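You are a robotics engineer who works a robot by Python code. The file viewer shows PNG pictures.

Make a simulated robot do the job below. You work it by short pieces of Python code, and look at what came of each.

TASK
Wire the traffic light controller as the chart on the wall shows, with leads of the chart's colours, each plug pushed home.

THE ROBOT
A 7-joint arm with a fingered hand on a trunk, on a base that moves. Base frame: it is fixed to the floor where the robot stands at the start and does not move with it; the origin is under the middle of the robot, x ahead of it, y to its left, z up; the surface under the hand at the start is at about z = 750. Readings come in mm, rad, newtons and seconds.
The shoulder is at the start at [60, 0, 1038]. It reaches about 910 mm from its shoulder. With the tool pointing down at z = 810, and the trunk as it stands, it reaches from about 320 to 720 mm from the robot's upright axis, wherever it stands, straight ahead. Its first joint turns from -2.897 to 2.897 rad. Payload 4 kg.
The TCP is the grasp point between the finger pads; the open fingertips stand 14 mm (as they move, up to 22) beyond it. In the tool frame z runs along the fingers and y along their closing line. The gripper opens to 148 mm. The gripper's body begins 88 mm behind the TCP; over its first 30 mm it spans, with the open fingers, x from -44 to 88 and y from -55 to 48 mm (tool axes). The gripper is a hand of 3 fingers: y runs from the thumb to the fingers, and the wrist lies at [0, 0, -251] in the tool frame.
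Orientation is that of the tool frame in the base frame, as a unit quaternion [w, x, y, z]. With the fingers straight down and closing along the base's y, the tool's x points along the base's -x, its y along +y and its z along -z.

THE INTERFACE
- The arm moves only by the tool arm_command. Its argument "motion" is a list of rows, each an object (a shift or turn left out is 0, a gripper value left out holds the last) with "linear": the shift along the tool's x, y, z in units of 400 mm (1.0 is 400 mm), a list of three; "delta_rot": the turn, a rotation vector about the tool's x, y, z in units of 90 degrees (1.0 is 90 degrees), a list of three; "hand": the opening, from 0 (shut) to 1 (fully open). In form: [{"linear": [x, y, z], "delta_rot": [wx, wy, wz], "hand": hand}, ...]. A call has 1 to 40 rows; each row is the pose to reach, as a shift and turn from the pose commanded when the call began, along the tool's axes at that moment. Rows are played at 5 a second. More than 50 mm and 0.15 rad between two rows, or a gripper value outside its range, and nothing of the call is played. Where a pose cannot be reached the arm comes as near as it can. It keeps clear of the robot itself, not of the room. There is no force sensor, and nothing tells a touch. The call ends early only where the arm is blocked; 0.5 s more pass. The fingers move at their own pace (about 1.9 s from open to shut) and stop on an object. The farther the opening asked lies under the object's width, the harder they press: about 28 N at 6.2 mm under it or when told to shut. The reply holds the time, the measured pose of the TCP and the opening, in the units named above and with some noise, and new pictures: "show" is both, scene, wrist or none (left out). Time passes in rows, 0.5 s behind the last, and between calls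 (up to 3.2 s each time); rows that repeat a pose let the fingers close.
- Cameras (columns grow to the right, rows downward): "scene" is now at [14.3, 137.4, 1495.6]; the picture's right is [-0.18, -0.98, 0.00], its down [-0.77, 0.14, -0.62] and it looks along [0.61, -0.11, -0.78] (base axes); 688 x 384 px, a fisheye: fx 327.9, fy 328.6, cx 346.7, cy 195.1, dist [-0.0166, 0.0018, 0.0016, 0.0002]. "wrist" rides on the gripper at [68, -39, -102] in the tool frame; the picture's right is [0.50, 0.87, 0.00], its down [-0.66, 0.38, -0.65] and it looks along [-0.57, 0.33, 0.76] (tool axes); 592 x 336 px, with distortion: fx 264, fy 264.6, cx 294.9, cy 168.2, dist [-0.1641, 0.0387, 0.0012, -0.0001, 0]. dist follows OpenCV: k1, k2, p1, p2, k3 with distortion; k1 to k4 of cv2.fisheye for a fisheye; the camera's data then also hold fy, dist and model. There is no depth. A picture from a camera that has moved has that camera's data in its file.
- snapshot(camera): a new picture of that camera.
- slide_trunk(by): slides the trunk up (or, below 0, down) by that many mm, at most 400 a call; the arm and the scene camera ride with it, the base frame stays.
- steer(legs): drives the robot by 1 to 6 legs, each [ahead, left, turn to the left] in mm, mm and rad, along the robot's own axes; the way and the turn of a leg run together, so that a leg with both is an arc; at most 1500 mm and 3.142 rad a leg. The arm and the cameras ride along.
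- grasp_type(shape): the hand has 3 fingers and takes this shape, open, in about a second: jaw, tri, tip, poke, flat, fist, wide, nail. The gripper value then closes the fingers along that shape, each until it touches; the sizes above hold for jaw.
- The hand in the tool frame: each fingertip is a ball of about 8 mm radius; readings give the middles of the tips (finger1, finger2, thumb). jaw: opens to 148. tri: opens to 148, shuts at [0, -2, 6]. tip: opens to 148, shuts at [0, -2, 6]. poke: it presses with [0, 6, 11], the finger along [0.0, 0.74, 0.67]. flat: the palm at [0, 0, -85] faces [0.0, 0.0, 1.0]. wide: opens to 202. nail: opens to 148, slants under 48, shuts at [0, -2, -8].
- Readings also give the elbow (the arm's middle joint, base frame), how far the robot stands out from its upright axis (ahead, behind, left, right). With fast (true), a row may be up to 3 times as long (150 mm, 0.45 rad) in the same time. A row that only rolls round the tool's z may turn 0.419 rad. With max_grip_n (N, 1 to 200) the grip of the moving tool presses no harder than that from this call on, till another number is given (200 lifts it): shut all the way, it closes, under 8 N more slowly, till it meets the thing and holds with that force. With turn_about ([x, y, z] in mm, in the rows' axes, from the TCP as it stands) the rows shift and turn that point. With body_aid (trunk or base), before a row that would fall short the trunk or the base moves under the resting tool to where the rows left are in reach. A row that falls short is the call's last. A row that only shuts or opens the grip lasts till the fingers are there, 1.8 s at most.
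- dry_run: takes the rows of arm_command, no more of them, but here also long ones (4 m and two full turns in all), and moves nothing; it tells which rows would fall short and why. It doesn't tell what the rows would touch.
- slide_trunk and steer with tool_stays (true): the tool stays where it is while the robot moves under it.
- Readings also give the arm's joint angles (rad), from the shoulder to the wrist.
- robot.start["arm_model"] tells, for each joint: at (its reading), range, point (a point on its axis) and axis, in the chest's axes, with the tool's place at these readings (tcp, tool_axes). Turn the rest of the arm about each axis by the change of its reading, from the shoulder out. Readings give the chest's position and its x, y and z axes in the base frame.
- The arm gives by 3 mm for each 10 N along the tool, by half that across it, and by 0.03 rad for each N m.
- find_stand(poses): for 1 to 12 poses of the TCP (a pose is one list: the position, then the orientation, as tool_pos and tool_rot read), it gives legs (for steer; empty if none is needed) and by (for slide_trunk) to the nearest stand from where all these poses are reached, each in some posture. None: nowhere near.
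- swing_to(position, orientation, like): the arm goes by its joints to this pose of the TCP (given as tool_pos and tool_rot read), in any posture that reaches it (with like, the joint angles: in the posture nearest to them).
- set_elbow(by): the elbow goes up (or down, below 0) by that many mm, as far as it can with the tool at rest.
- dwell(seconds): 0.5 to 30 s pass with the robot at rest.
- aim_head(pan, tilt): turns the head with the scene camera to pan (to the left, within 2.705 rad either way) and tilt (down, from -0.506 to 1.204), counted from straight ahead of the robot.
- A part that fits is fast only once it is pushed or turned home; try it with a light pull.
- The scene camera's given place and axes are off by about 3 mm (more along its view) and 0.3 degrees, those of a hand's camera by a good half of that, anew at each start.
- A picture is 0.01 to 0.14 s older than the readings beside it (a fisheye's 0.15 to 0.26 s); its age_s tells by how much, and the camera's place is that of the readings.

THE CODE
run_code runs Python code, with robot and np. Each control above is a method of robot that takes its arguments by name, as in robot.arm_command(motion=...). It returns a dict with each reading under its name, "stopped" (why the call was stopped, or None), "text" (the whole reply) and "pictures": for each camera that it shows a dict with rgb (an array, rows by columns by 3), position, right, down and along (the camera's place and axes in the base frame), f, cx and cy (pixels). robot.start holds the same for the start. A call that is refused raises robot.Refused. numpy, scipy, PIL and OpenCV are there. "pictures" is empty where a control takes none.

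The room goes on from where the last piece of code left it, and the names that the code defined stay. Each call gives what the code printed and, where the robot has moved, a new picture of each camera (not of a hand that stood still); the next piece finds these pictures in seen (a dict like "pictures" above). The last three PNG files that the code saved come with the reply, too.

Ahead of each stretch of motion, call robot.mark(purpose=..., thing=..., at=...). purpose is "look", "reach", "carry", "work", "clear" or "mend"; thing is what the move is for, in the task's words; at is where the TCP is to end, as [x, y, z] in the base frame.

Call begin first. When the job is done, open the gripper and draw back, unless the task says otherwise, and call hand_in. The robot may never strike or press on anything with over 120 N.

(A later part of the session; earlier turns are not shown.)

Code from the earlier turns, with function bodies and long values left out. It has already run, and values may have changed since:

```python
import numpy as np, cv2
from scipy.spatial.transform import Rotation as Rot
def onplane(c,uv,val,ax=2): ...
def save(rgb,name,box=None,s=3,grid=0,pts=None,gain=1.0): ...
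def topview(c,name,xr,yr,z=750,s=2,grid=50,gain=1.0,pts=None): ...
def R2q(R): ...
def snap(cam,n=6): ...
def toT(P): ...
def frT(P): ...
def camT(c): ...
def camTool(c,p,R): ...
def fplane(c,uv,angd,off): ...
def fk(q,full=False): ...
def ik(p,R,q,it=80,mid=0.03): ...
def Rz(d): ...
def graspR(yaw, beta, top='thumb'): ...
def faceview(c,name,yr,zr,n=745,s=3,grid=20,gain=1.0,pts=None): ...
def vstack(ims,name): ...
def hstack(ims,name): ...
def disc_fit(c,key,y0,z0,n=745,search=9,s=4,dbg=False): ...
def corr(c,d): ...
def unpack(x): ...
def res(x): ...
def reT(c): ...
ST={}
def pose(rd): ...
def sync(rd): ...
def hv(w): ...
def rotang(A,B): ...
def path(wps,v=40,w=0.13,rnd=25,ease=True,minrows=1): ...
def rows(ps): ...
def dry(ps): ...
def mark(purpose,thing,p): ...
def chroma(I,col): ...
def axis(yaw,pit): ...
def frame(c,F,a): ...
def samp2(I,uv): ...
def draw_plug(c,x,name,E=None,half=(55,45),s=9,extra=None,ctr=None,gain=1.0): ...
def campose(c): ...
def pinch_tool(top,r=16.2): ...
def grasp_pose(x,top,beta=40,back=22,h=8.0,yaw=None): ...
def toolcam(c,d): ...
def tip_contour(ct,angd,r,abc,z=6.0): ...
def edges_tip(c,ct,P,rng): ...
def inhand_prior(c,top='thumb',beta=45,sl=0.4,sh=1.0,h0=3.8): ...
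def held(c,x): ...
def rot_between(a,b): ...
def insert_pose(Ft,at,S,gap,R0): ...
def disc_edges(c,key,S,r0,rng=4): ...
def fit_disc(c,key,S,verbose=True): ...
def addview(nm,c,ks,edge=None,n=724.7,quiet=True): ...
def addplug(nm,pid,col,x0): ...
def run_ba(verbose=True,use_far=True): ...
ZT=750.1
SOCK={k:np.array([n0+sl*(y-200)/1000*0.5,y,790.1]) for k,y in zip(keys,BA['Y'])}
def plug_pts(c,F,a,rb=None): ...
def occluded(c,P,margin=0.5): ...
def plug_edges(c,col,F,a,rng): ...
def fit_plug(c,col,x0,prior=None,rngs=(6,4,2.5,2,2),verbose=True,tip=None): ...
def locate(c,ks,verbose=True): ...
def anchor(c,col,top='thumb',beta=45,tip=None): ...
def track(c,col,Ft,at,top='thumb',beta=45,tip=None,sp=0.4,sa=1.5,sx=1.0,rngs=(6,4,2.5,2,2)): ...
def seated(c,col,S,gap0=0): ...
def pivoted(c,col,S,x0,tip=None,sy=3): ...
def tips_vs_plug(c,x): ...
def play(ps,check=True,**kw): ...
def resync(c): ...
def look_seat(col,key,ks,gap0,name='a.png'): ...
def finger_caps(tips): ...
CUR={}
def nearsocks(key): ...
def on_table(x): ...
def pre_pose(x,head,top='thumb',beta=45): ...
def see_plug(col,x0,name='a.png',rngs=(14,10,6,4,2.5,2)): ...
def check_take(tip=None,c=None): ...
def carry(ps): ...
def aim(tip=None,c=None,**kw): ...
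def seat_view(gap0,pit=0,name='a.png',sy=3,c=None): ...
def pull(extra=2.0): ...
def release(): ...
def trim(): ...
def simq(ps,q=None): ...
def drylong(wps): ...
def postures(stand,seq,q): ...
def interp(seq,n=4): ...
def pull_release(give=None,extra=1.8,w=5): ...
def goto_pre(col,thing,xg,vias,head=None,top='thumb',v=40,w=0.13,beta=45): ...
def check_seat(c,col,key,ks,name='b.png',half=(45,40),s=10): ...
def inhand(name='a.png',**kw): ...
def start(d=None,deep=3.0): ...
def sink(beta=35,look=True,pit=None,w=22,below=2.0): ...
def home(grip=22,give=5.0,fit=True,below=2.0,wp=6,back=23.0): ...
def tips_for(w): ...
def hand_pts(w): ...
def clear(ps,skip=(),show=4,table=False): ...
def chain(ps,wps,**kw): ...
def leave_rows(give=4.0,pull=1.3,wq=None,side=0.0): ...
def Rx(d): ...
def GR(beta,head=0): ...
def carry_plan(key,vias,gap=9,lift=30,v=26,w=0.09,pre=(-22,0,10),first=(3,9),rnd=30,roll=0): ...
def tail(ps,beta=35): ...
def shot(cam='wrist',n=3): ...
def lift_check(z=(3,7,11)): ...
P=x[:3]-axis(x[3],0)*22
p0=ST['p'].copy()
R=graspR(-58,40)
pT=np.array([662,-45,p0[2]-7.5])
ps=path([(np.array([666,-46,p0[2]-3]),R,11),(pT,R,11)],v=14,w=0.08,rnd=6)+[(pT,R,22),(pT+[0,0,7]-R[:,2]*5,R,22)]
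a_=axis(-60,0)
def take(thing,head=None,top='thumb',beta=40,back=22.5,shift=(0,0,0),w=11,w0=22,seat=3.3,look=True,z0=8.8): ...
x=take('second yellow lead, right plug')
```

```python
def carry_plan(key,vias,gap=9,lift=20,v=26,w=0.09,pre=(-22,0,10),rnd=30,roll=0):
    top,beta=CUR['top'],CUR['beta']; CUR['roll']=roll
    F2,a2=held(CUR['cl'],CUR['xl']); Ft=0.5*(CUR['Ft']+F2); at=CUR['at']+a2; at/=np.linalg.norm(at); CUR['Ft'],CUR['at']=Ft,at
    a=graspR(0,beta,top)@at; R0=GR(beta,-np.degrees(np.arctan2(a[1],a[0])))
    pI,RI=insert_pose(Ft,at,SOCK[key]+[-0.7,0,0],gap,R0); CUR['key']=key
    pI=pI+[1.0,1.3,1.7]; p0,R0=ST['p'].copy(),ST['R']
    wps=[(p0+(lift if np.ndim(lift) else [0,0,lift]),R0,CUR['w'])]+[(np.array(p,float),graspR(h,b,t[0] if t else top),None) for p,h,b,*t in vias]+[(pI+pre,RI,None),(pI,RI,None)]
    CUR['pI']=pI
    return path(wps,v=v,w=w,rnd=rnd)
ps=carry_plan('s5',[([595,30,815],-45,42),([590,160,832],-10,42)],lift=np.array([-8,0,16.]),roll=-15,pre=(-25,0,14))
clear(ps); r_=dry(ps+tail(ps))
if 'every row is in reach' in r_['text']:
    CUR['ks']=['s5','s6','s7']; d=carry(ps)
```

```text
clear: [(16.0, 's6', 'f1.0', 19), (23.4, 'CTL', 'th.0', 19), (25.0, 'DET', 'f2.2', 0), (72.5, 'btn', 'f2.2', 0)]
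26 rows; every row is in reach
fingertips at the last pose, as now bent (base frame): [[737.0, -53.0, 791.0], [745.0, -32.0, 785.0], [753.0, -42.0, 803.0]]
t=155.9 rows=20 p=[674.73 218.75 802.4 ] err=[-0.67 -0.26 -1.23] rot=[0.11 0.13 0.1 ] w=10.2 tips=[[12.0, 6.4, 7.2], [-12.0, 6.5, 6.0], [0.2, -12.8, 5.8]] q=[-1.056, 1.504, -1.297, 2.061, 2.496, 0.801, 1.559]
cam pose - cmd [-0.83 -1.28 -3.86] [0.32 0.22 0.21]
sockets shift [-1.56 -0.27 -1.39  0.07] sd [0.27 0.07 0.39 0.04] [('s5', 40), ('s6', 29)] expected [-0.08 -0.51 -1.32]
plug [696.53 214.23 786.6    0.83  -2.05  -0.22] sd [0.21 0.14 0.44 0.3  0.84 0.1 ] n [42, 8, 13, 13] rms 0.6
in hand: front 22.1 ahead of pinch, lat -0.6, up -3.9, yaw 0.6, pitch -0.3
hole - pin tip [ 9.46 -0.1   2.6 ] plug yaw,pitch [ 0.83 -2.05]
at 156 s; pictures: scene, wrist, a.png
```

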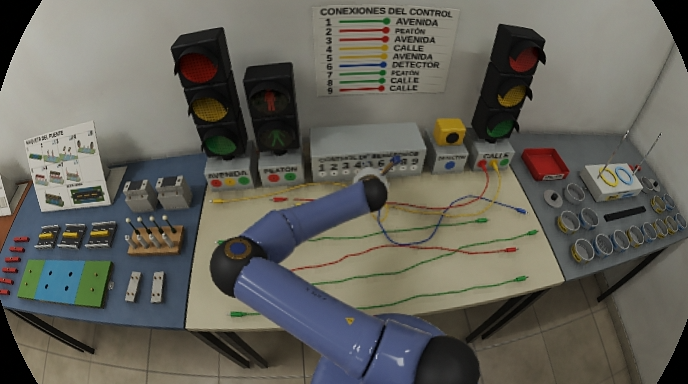

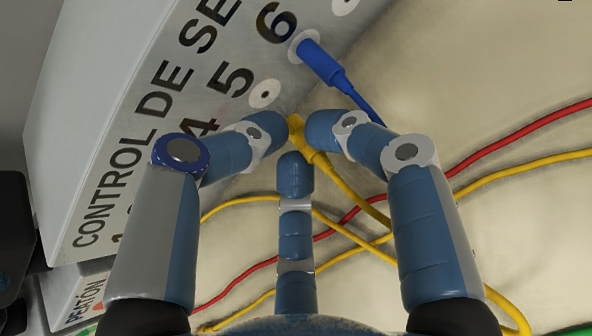

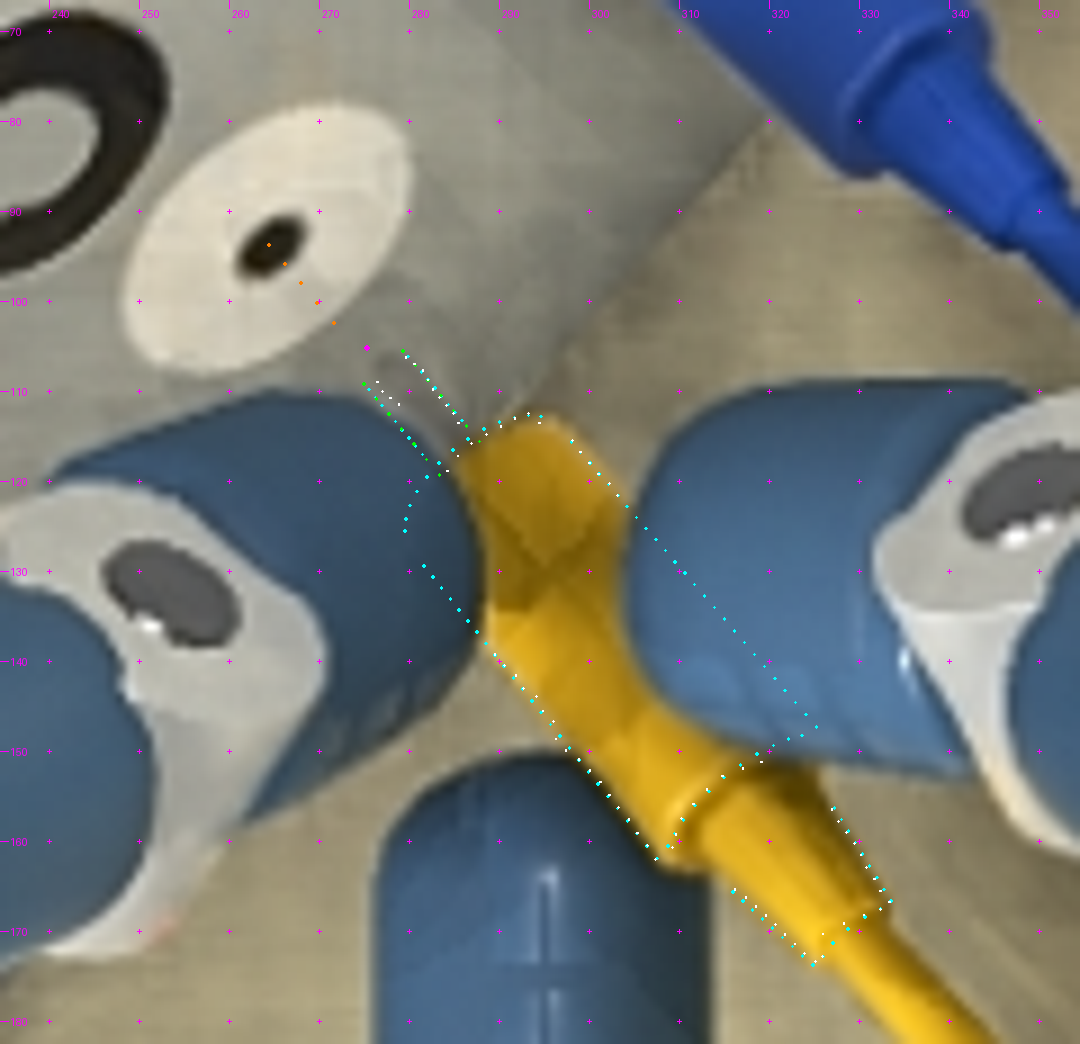

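```python
x=start([9.3,-0.15,2.5])
```

```text
t=157.4 rows=5 p=[686.06 218.64 805.3 ] err=[-1.64 -0.22 -0.83] rot=[0.11 0.13 0.1 ] w=10.0 tips=[[7.8, 5.5, 5.6], [-9.3, 6.6, 4.8], [0.2, -12.8, 5.8]] q=[-1.035, 1.492, -1.318, 2.025, 2.449, 0.792, 1.59]
cam pose - cmd [-1.82 -1.49 -2.89] [0.27 0.21 0.18]
sockets shift [-1.91 -0.09 -1.44  0.04] sd [0.14 0.04 0.23 0.03] [('s5', 29), ('s6', 38), ('s7', 30)] expected [-0.09 -0.64 -1.03]
<string>:48: RuntimeWarning: invalid value encountered in divide
<string>:67: RuntimeWarning: invalid value encountered in sqrt
plug [976.61 214.51 788.66  -0.    -0.     0.  ] sd [  nan 13.47   nan  3.   15.    0.25] n [0, 0, 0, 0] rms 0.0
pin depth 270.99 yaw -0.0 pitch -0.0
  tip behind front 290.1 offset [ 0.   -6.67  8.98] dist 11.2
  tip behind front 291.6 offset [0.   9.78 4.36] dist 10.7
  tip behind front 277.9 offset [ 0.    4.26 20.14] dist 20.6
at 158 s; pictures: scene, wrist, a.png
```

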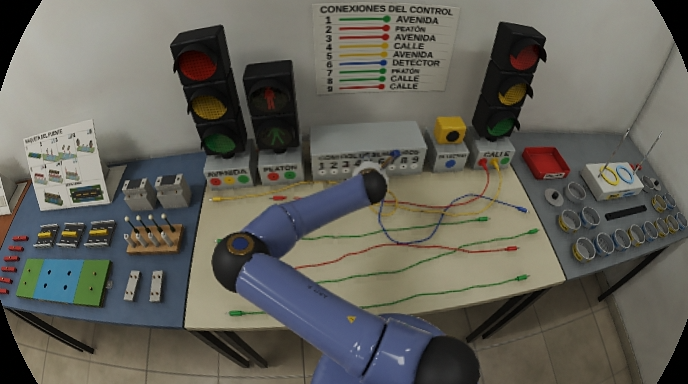

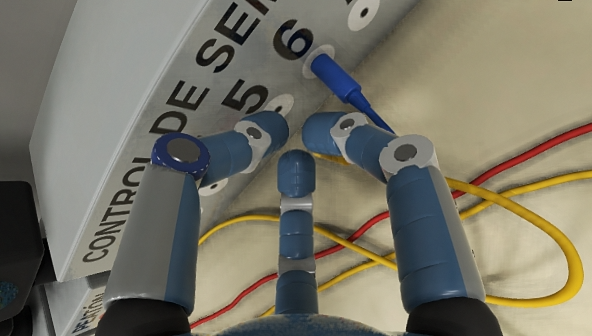

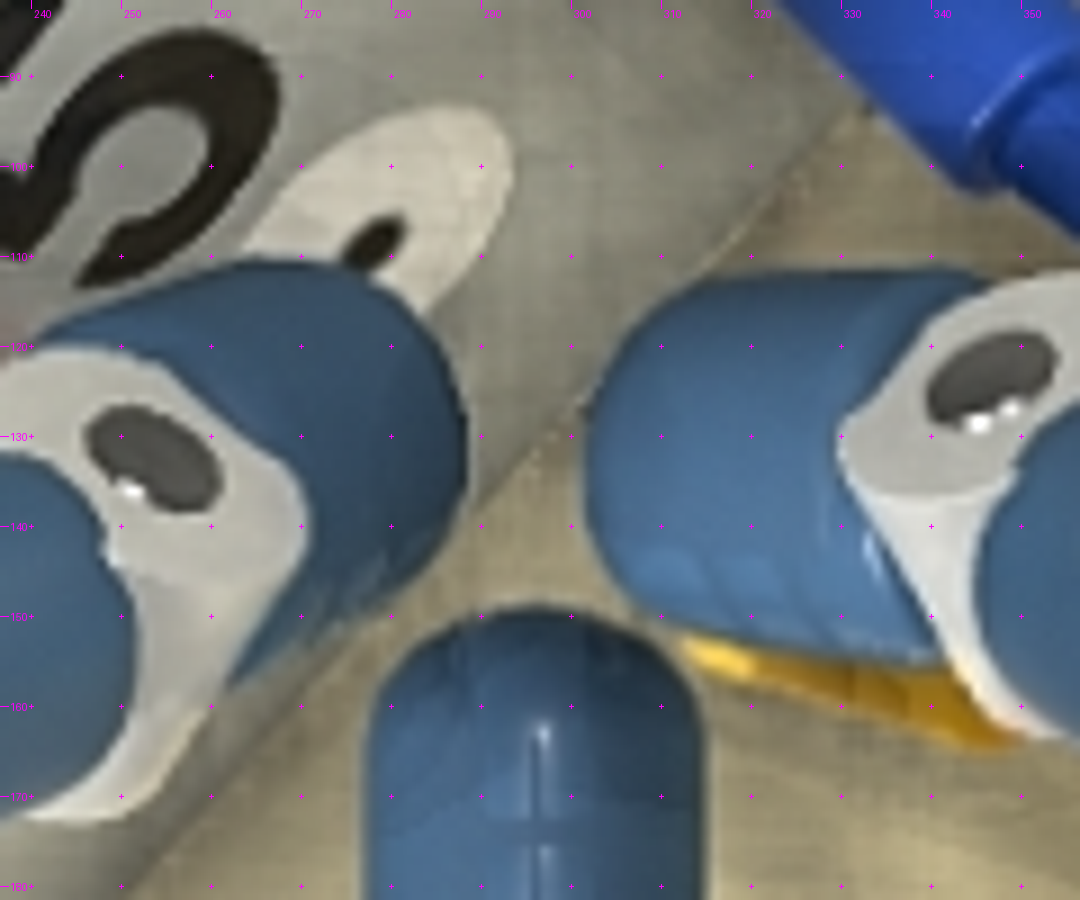

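```python
cw=shot(); cs=shot('scene',6)
topview(cw,'a.png',(500,730),(40,340),z=754,s=3.5,grid=20,gain=1.2)
topview(cs,'b.png',(280,760),(-320,760),z=753,s=1.3,grid=50,gain=1.3)
print(onplane(cw,[[312,153],[322,156],[345,161]],756))
```

```text
cam pose - cmd [-1.82 -1.49 -2.89] [0.27 0.21 0.18]
[[697.43 225.67 756.  ]
 [690.9  221.61 756.  ]
 [677.68 212.02 756.  ]]
at 158 s; pictures: a.png, b.png
```

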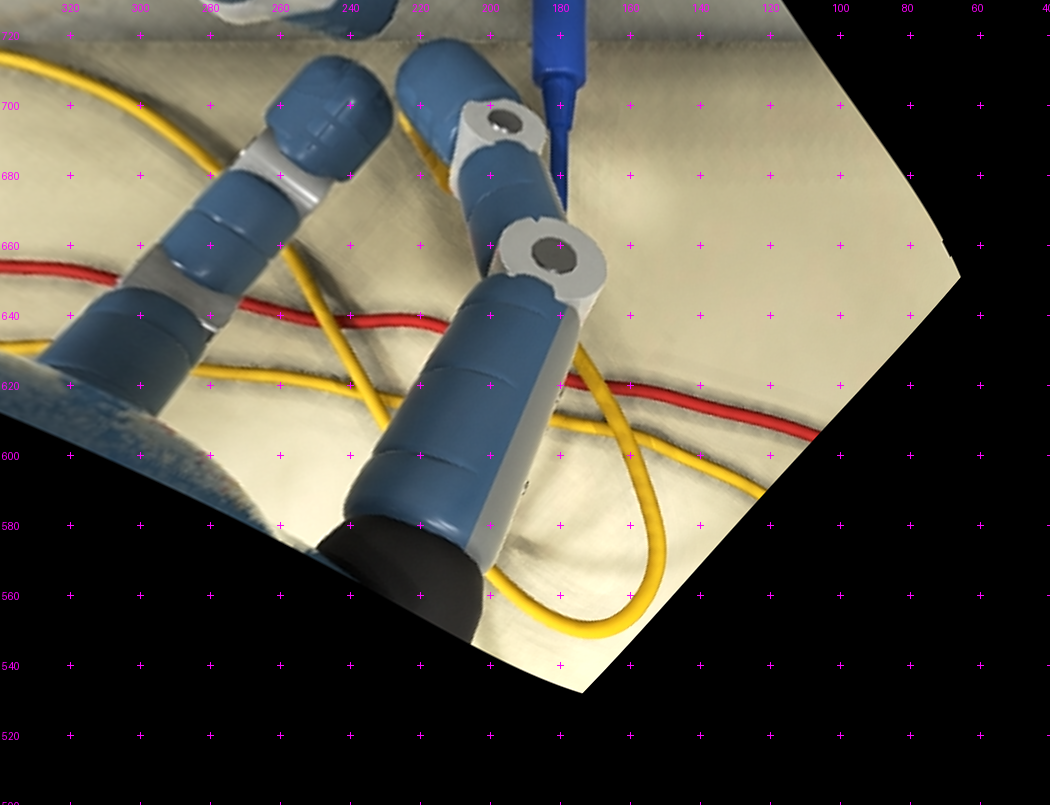

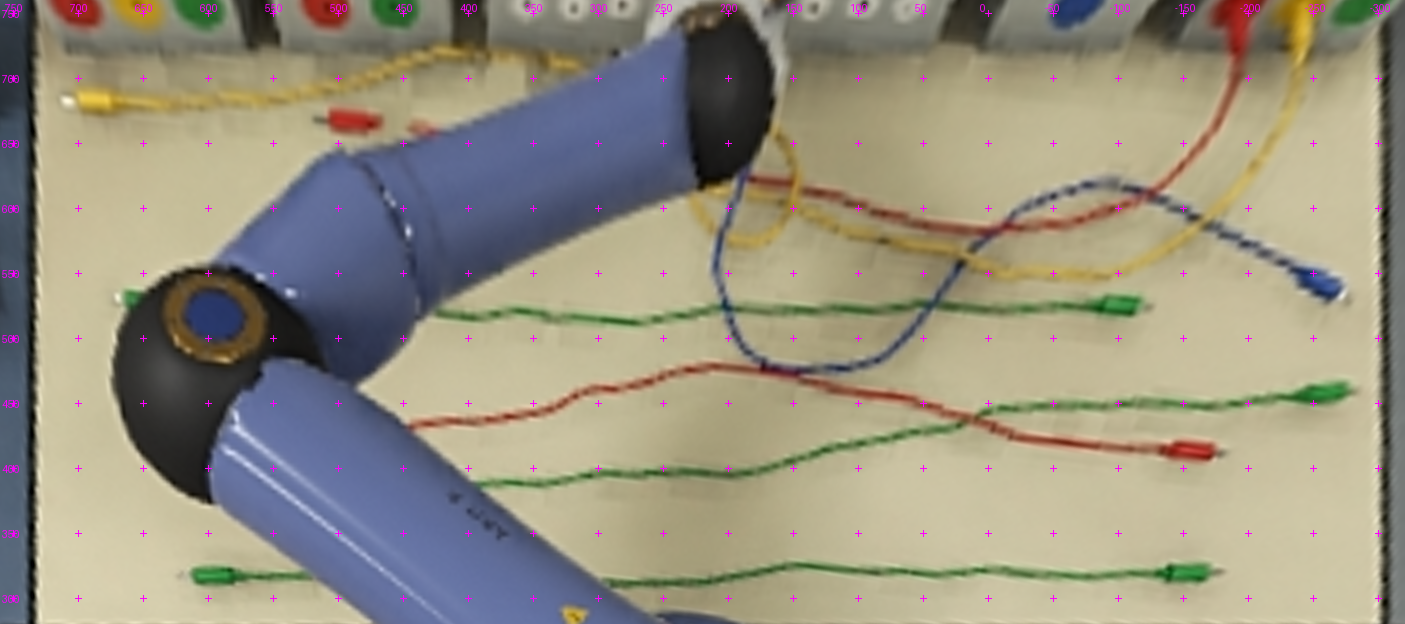

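```python
CUR['roll']=0
pT=np.array([640,212,822.]); R=graspR(8,47)
ps=path([(pT,R,22)],v=20,w=0.1); clear(ps); mark('mend','second yellow lead, right plug',pT); play(ps)
cw2=shot(); topview(cw2,'b.png',(520,730),(60,340),z=754,s=4,grid=20,gain=1.2)
c,x=see_plug('yellow',[690,221,756,35,0])
```

```text
clear: [(9.9, 's6', 'f1.0', 0), (10.2, 'CTL', 'th.0', 0), (160.4, 'PEA', 'f2.2', 0), (176.5, 'hPEA', 'palm', 0)]
t=159.2 rows=6 p=[638.15 210.46 820.  ] err=[-1.85 -1.54 -2.  ] rot=[ 0.01  0.02 -0.1 ] w=21.7 tips=[[16.3, 9.8, 6.5], [-16.2, 10.2, 5.8], [-0.1, -19.6, 5.9]] q=[-0.901, 1.326, -1.328, 2.152, 2.297, 1.173, 1.503]
cam pose - cmd [-2.3  -0.13 -2.4 ] [ 0.18 -0.05 -0.04]
cam pose - cmd [-2.3  -0.13 -2.4 ] [ 0.18 -0.05 -0.04]
plug [699.11 221.74 755.95  30.89   0.28   0.02] sd [0.3  0.25 0.4  0.4  0.63 0.1 ] n [68, 13, 12, 7] rms 0.87
at 159 s; pictures: scene, wrist, b.png, a.png
```

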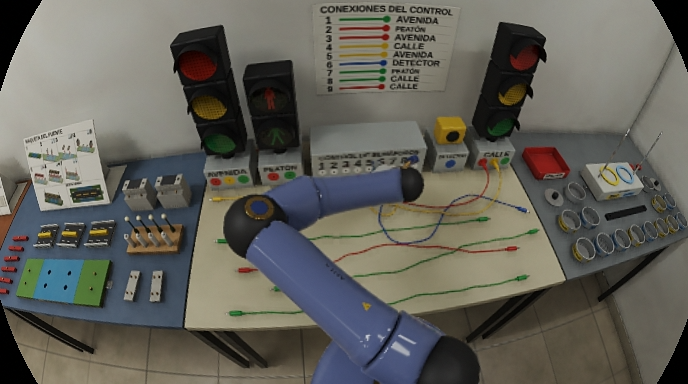

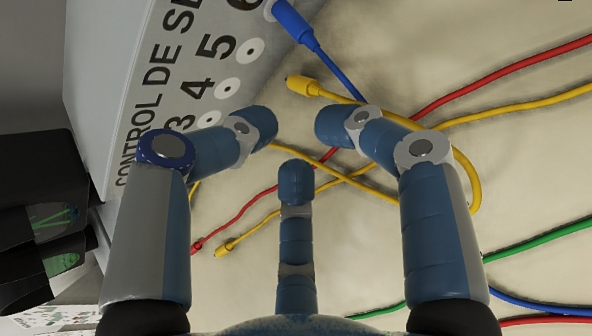

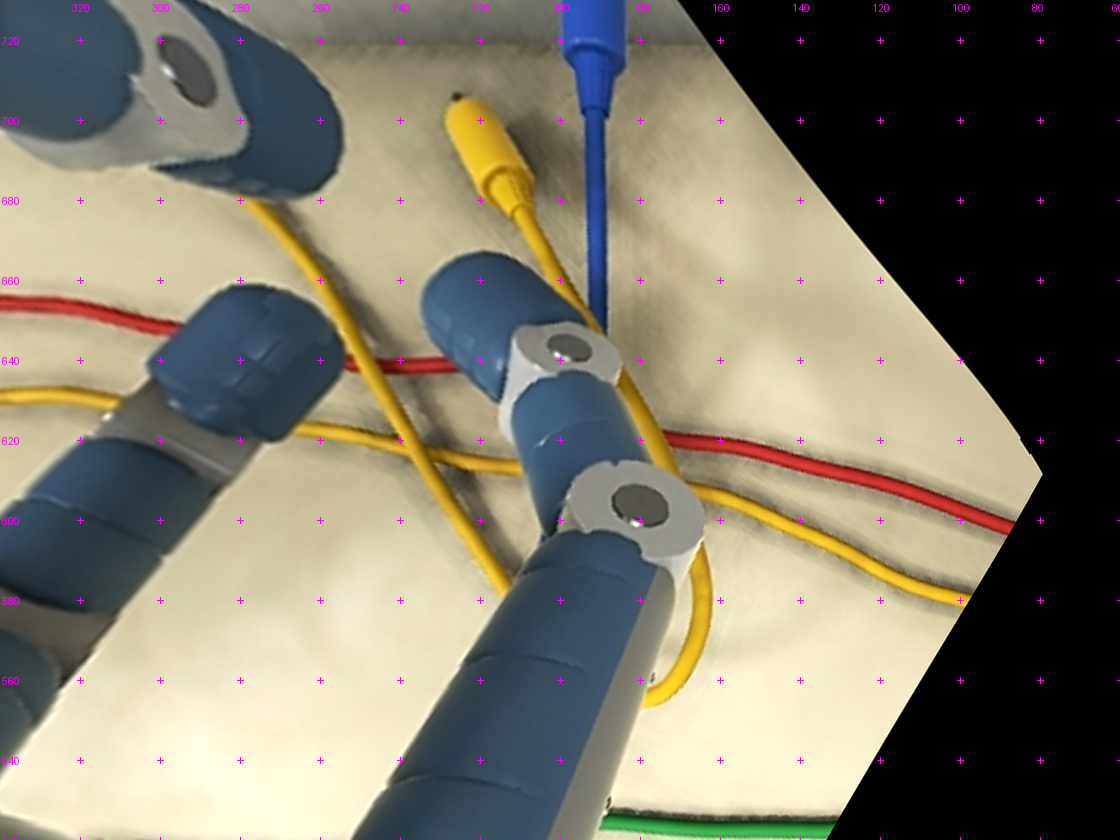

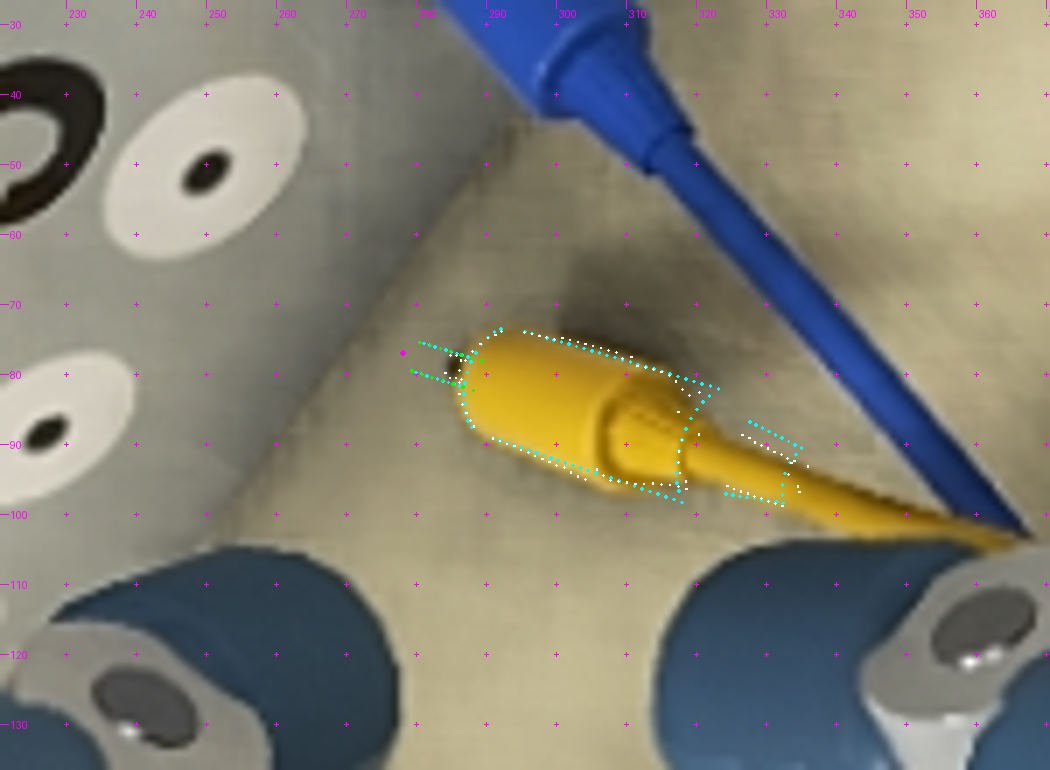

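```python
def low(x):
    a=axis(x[3],x[4]); return min(x[2]+a[2]*12.4-1.65, x[2]-6*np.sqrt(1-a[2]**2))
best=None
for pit in (-15,-22,-30):
    P=onplane(c,[[291,80]],757)[0]
    x,E=fit_plug(c,'yellow',np.r_[P,28,pit],prior=lambda x:[(low(x)-ZT+0.2)/0.5],rngs=(6,4,2.5,2,2))
im1=draw_plug(c,x,None,E,half=(45,35),s=8,gain=1.2); im2=draw_plug(cw,x,None,None,half=(45,35),s=8,gain=1.2)
hstack([im1,im2],'a.png'); print(low(x)); a=axis(x[3],x[4]); print('pinch point',x[:3]-a*22.5,'taper end',x[:3]-a*38)
save(cs['rgb'],'b.png',(330,160,430,250),s=10,gain=1.3,grid=10)
```

```text
plug [697.43 220.49 756.6   33.33 -24.09   0.08] sd [0.41 0.34 0.53 0.34 0.69 0.09] n [70, 13, 16, 3] rms 0.59
plug [697.4  220.48 756.61  33.43 -24.1    0.1 ] sd [0.42 0.34 0.53 0.35 0.69 0.09] n [70, 13, 16, 3] rms 0.59
plug [697.42 220.49 756.59  33.44 -24.01   0.08] sd [0.42 0.34 0.53 0.35 0.69 0.09] n [70, 13, 16, 3] rms 0.59
749.8905886723074
pinch point [680.27 209.17 765.74] taper end [668.45 201.36 772.05]
at 159 s; pictures: a.png, b.png
```

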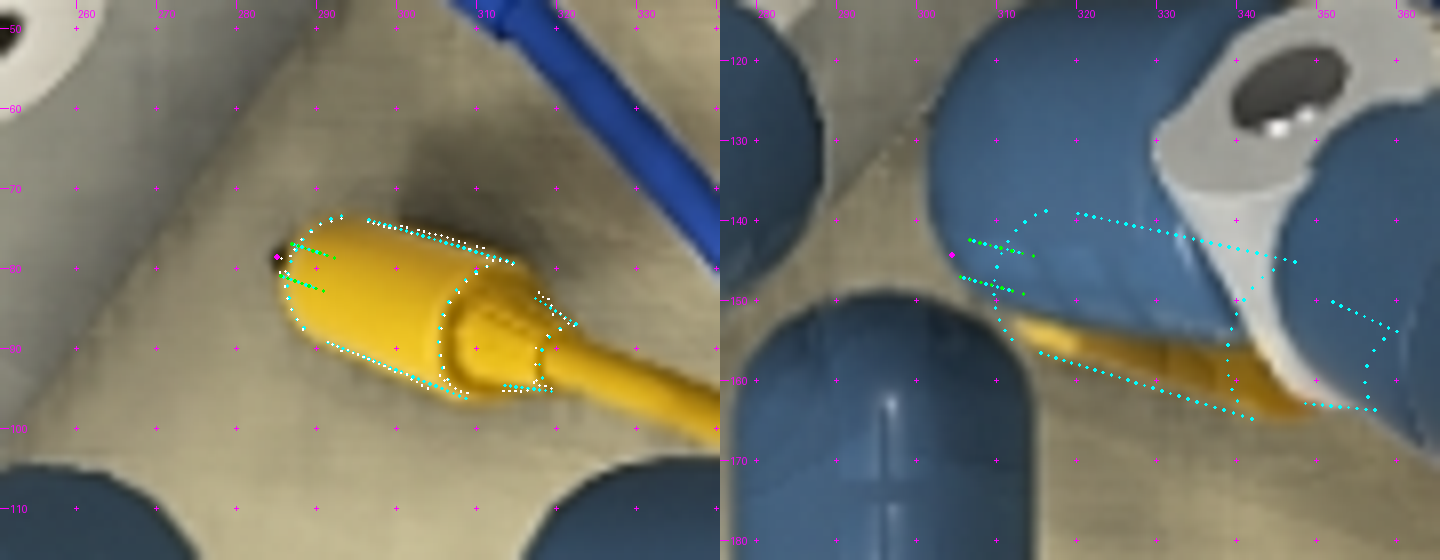

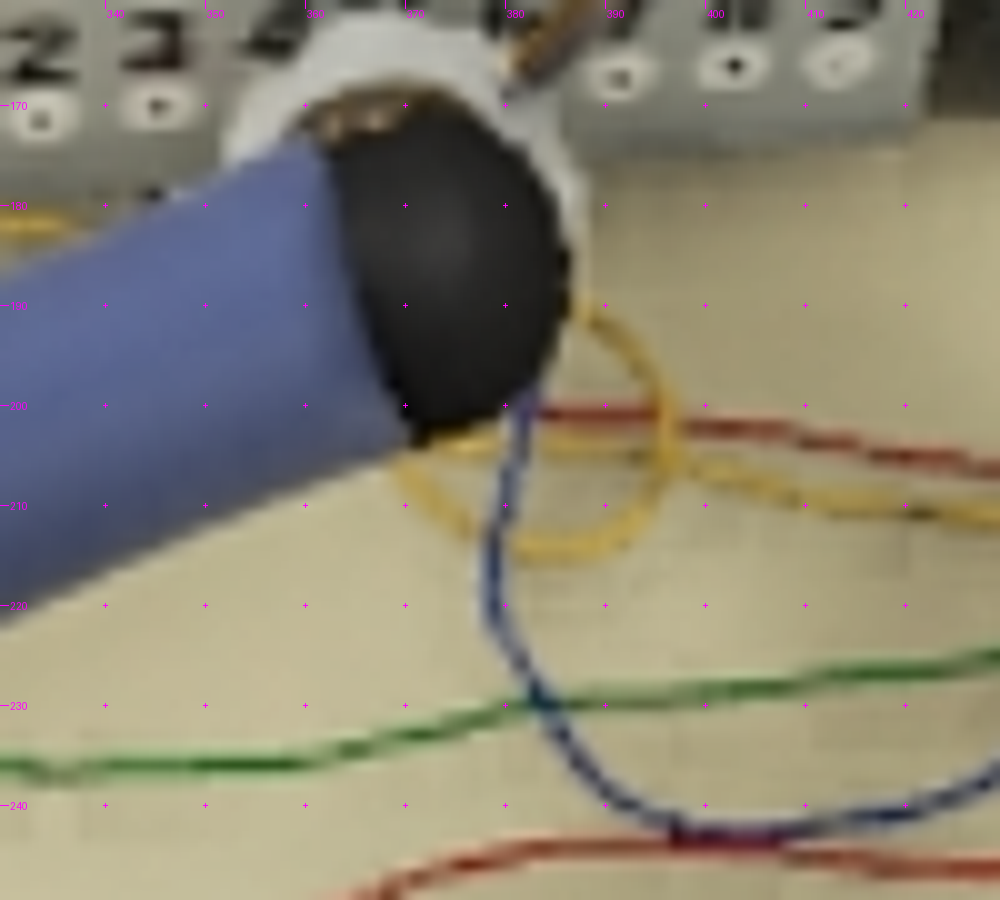

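```python
def Ry(d): return Rot.from_euler('y',d,degrees=True).as_matrix()
xN=x.copy(); aN=axis(xN[3],xN[4]); Rp=Rz(xN[3])@Ry(-xN[4])
nn=np.arange(683,600,-3.); blue=np.stack([nn,179.5+(683-nn)*0.1,790-(683-nn)**2/200],1)
for mis in (10,18,25,32):
  for rho in (0,-12,-24):
    G=Rp@Rx(rho)@Rz(-mis); R=G@graspR(0,40); P=xN[:3]-aN*21-G[:,2]*1.0
    p=P-R@pinch_tool('thumb',14.3); w0=23+mis*0.06
    ps=[(p-R[:,2]*s,R,w0) for s in (0,8,16,24,32)]
    HP,Rr,N=hand_pts(w0); X=p+HP@R.T
    db=min((np.linalg.norm((q+HP@R.T)[:,None]-blue[None],axis=2).min(1)-Rr-1.9).min() for q,_,_ in ps)
    print(mis,rho,'blue cord',round(db,1),end=' '); clear(ps,table=True,show=3)
```

```text
10 0 blue cord -7.9 clear: [(-0.9, 's6', 'f1.0', 2), (3.4, 'CTL', 'th.2', 0), (3.4, 'table', 'f2.0', 0)]
10 -12 blue cord -8.3 clear: [(-3.5, 's6', 'f1.1', 1), (-0.0, 'table', 'f2.0', 0), (11.6, 'CTL', 'th.0', 0)]
10 -24 blue cord -8.0 clear: [(-7.1, 's6', 'f1.1', 0), (-3.2, 'table', 'f2.0', 0), (14.2, 'CTL', 'th.0', 0)]
18 0 blue cord -9.4 clear: [(2.2, 'table', 'f2.0', 0), (2.7, 's6', 'f1.0', 1), (3.3, 'CTL', 'th.2', 0)]
18 -12 blue cord -9.3 clear: [(-1.1, 'table', 'f2.0', 0), (-0.2, 's6', 'f1.1', 0), (10.4, 'CTL', 'th.0', 0)]
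18 -24 blue cord -8.0 clear: [(-4.2, 'table', 'f2.0', 0), (-2.9, 's6', 'f1.1', 0), (13.0, 'CTL', 'th.0', 0)]
25 0 blue cord -9.0 clear: [(1.3, 'table', 'f2.0', 0), (3.2, 'CTL', 'th.2', 0), (5.6, 's6', 'f1.0', 1)]
25 -12 blue cord -10.4 clear: [(-2.0, 'table', 'f2.0', 0), (3.0, 's6', 'f1.1', 0), (9.6, 'CTL', 'th.0', 0)]
25 -24 blue cord -8.1 clear: [(-5.1, 'table', 'f2.0', 0), (1.3, 's6', 'f1.1', 0), (12.1, 'CTL', 'th.0', 0)]
32 0 blue cord -10.1 clear: [(0.3, 'table', 'f2.0', 0), (3.1, 'CTL', 'th.2', 0), (8.5, 's6', 'f1.0', 1)]
32 -12 blue cord -9.3 clear: [(-2.9, 'table', 'f2.0', 0), (6.5, 's6', 'f1.0', 0), (9.1, 'CTL', 'th.0', 0)]
32 -24 blue cord -7.7 clear: [(-7.0, 'table', 'f2.1', 0), (5.0, 's6', 'f1.0', 0), (11.5, 'CTL', 'th.0', 0)]
at 159 s; pictures: none, as the robot has not moved
```

```python
G=Rp@Rz(-20); R=G@graspR(0,40); off=0.5*(c['tp']+c['rp'])-c['cp']; off[:2]=(c['tp']-c['cp'])[:2]
P=xN[:3]-aN*21.5-G[:,2]*0.8; p=P-R@pinch_tool('thumb',14.3)-off
ps=path([(p-R[:,2]*30,R,24),(p,R,24)],v=14,w=0.1,rnd=8); clear([(q+off,r,w) for q,r,w in ps],table=True)
mark('reach','second yellow lead, right plug',p); play(ps)
c=shot(); x,E=fit_plug(c,'yellow',xN,prior=lambda x:[(low(x)-ZT+0.2)/0.5],rngs=(10,6,4,2.5,2)); draw_plug(c,x,'a.png',E,half=(60,50),s=9,gain=1.3,ctr=(297,135)); tips_vs_plug(c,x)
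```

```text
clear: [(2.4, 'table', 'f2.0', 7), (3.6, 'CTL', 'th.2', 7), (3.6, 's6', 'f1.0', 5), (146.5, 'DET', 'cam', 7)]
t=161.2 rows=8 p=[682.37 208.66 777.9 ] err=[-3.86 -3.05  2.57] rot=[-0.45  0.08 -0.58] w=23.7 tips=[[15.9, 10.0, 5.1], [-17.2, 10.4, 6.3], [0.3, -19.5, 6.2]] q=[-0.813, 1.436, -1.351, 1.777, 1.92, 1.054, 1.759]
cam pose - cmd [-3.6  -3.05  2.08] [-0.45  0.36 -0.64]
<string>:48: RuntimeWarning: divide by zero encountered in divide
plug [607.06 134.8  755.68  20.43  14.4   -0.12] sd [ 0.7   0.32  0.61  1.1  14.66  0.2 ] n [15, 5, 0, 10] rms 0.95
  tip behind front -89.2 offset [-7.56 25.53 -7.11] dist 27.6
  tip behind front -91.2 offset [-17.3   56.45 -13.64] dist 60.6
  tip behind front -119.3 offset [-13.17  38.76  -4.65] dist 41.2
at 161 s; pictures: scene, wrist, a.png
```

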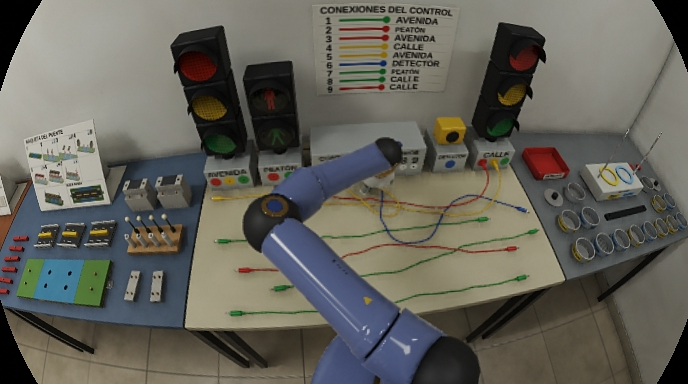

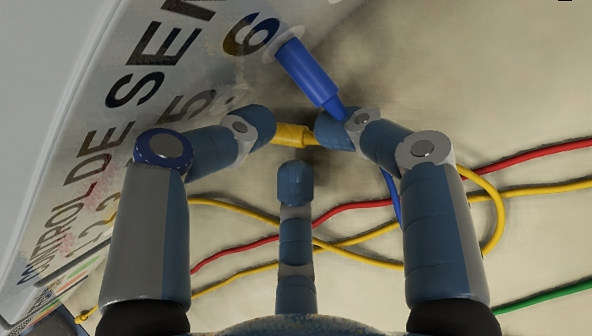

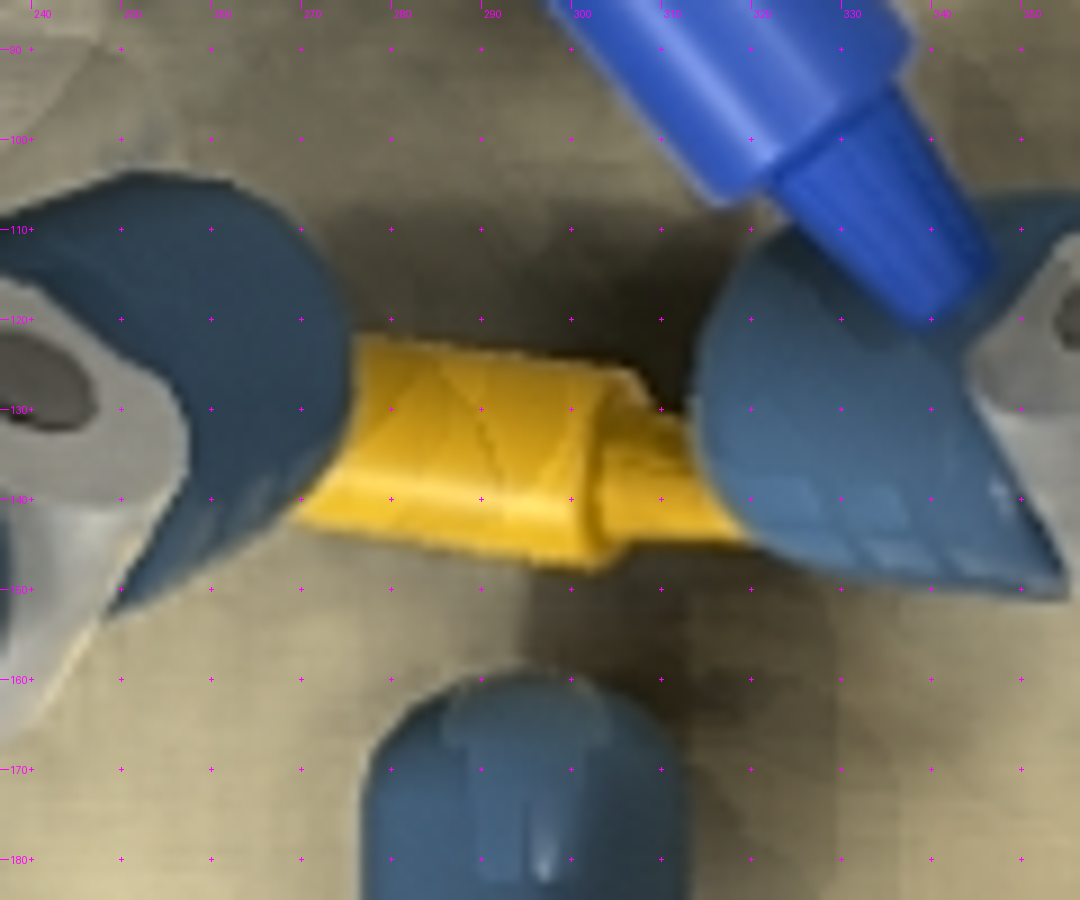

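```python
P=onplane(c,[[275,132],[303,137]],757); print(P); dd=P[0]-P[1]; yaw=np.degrees(np.arctan2(dd[1],dd[0]))
for pit in (0,-10):
    x,E=fit_plug(c,'yellow',np.r_[P[1]+axis(yaw,0)*28-[0,0,1],yaw,pit],prior=lambda x:[(low(x)-ZT+0.2)/0.5,(x[4]+3)/8],rngs=(5,4,2.5,2))
draw_plug(c,x,'a.png',E,half=(60,50),s=9,gain=1.3,ctr=(297,135)); tips_vs_plug(c,x); xF=x.copy()
S=SOCK['s6']; xb,E=pivoted(c,'blue',S,np.r_[S,0,2.]); draw_plug(c,xb,'b.png',E,half=(55,55),s=8,gain=1.3)
print(c['tp']+c['tips']@c['tR'].T)
for A,B,r,j in finger_caps(c['tips']): print(j,c['tp']+c['tR']@B)
```

```text
[[698.46 220.03 757.  ]
 [686.2  208.25 757.  ]]
plug [703.42 226.12 755.93  48.57  -8.98   0.31] sd [1.17 1.12 0.51 1.59 5.33 0.14] n [45, 0, 11, 0] rms 0.38
plug [703.44 226.14 755.93  48.52  -8.85   0.31] sd [1.17 1.12 0.51 1.59 5.33 0.14] n [45, 0, 11, 0] rms 0.38
  tip behind front 43.7 offset [ 5.63 -3.29  8.1 ] dist 10.4
  tip behind front 24.6 offset [-14.83  14.15   5.  ] dist 21.1
  tip behind front 13.7 offset [ 7.69 -2.09 22.64] dist 24.0
plug [719.93 178.31 789.32  -1.03  11.68   0.06] sd [0.12 0.11 0.47 0.29 1.24 0.1 ] n [70, 13, 13, 5] rms 0.45
pin depth 12.32 yaw -1.0 pitch 11.7
[[680.48 190.5  770.76]
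 [672.51 222.08 764.71]
 [702.14 213.89 780.68]]
0 [669.3  175.34 782.7 ]
0 [651.95 162.66 807.64]
0 [630.28 173.22 854.3 ]
1 [654.48 232.78 774.  ]
1 [631.8  242.05 795.79]
1 [614.76 235.35 845.16]
2 [702.34 217.07 802.49]
2 [705.05 222.4  834.99]
2 [671.83 220.16 875.69]
at 161 s; pictures: a.png, b.png
```

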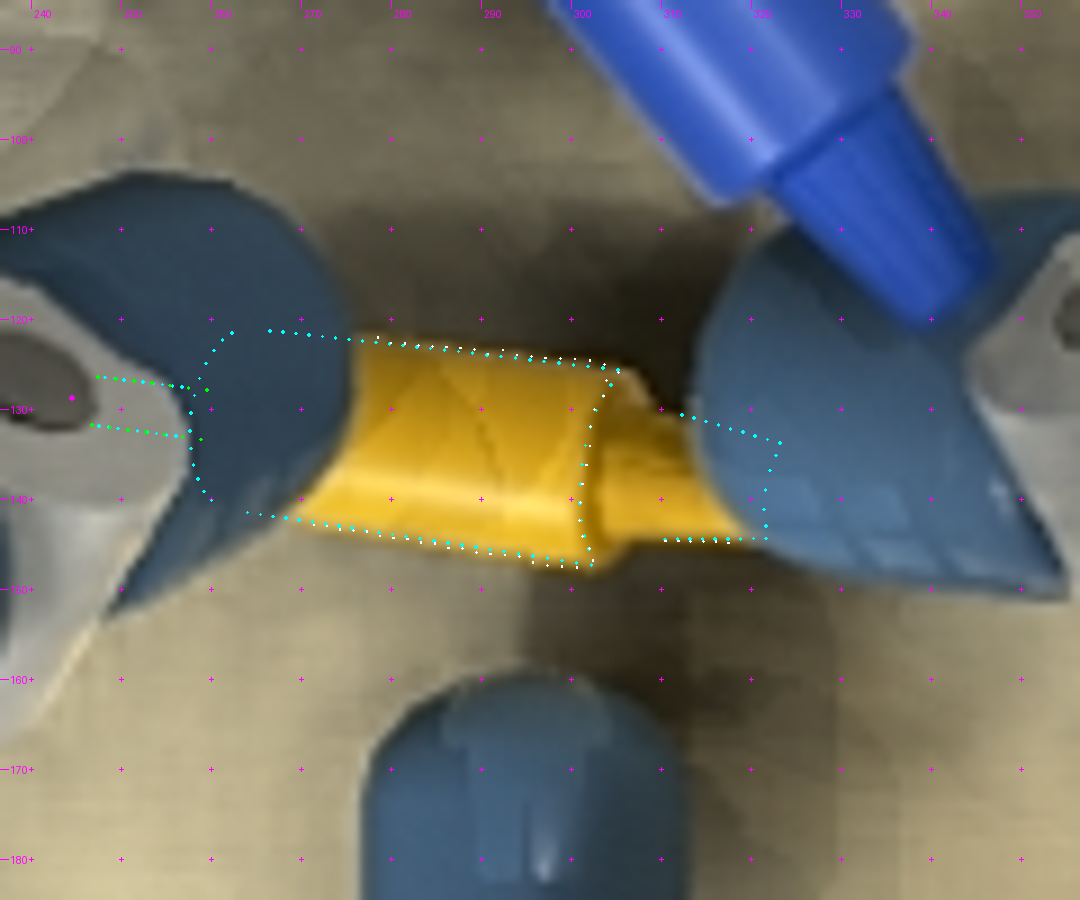

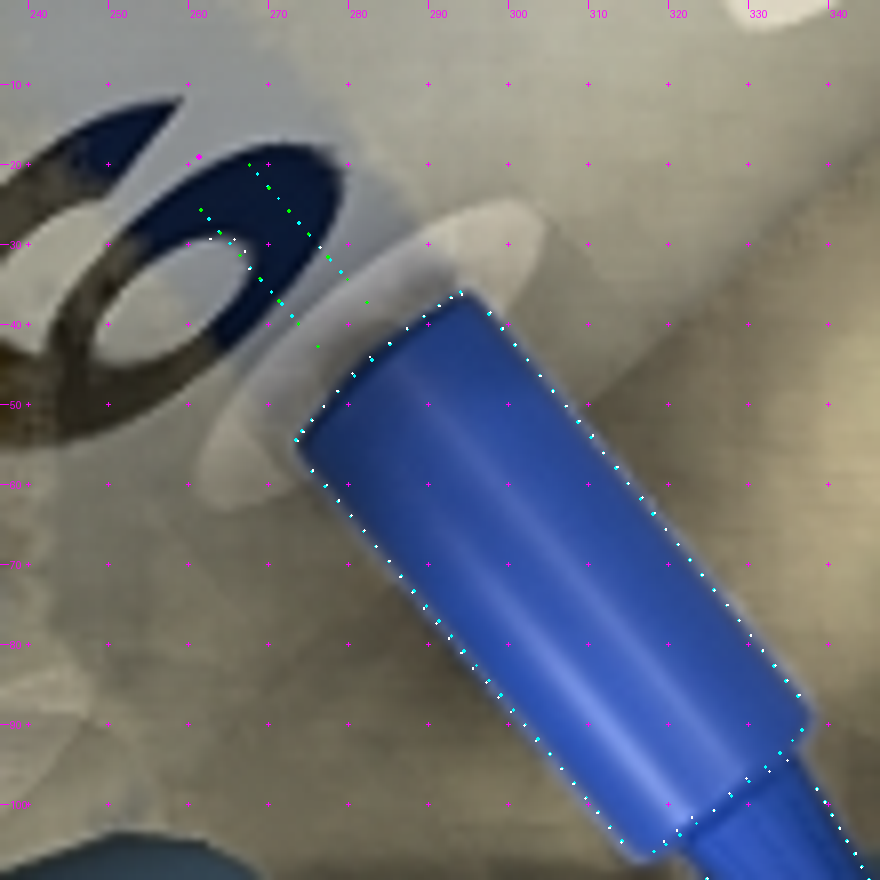

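```python
p0=ST['p'].copy(); R=ST['R']; pT=p0-R[:,2]*48+[-14,0,0]
mark('mend','second yellow lead, right plug',pT)
play(path([(p0-R[:,2]*14+[-2,2,0],R,24),(pT,R,24)],v=18,rnd=8))
c=shot(); cs=shot('scene',6)
xb,E=pivoted(c,'blue',SOCK['s6']+locate(c,['s5','s4']),np.r_[SOCK['s6'],0,2.]); draw_plug(c,xb,'b.png',E,half=(55,55),s=6,gain=1.3)
for x0 in (xN,xF):
    x,E=fit_plug(c,'yellow',x0,prior=lambda x:[(low(x)-ZT+0.2)/0.5],rngs=(8,6,4,2.5,2))
draw_plug(c,x,'a.png',E,half=(60,50),s=7,gain=1.3)
save(c['rgb'],'c.png',s=2.3,gain=1.2,grid=40)
```

```text
t=162.9 rows=6 p=[648.85 211.18 815.9 ] err=[-0.59 -0.55 -1.68] rot=[ 0.05  0.18 -0.29] w=23.0 tips=[[17.8, 10.1, 5.8], [-17.2, 10.4, 6.3], [0.3, -19.5, 6.2]] q=[-0.888, 1.346, -1.419, 1.932, 1.868, 1.112, 1.695]
cam pose - cmd [-1.09 -1.44 -1.42] [ 0.04  0.12 -0.13]
sockets shift [-0.54 -0.2   0.03  0.04] sd [0.14 0.15 0.29 0.03] [('s5', 48), ('s4', 48)] expected [-0.25 -0.44  0.13]
plug [720.35 179.26 790.04   0.96   2.97   0.01] sd [0.39 0.12 0.56 0.35 1.8  0.09] n [66, 5, 15, 0] rms 0.34
pin depth 13.32 yaw 1.0 pitch 3.0
plug [697.34 219.65 755.56  43.07 -18.9    0.06] sd [0.21 0.23 0.49 0.24 0.87 0.08] n [70, 13, 16, 10] rms 0.47
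plug [697.34 219.64 755.57  43.06 -18.96   0.07] sd [0.25 0.28 0.57 0.24 0.93 0.08] n [70, 13, 16, 10] rms 0.47
at 163 s; pictures: scene, wrist, b.png, a.png, c.png
```

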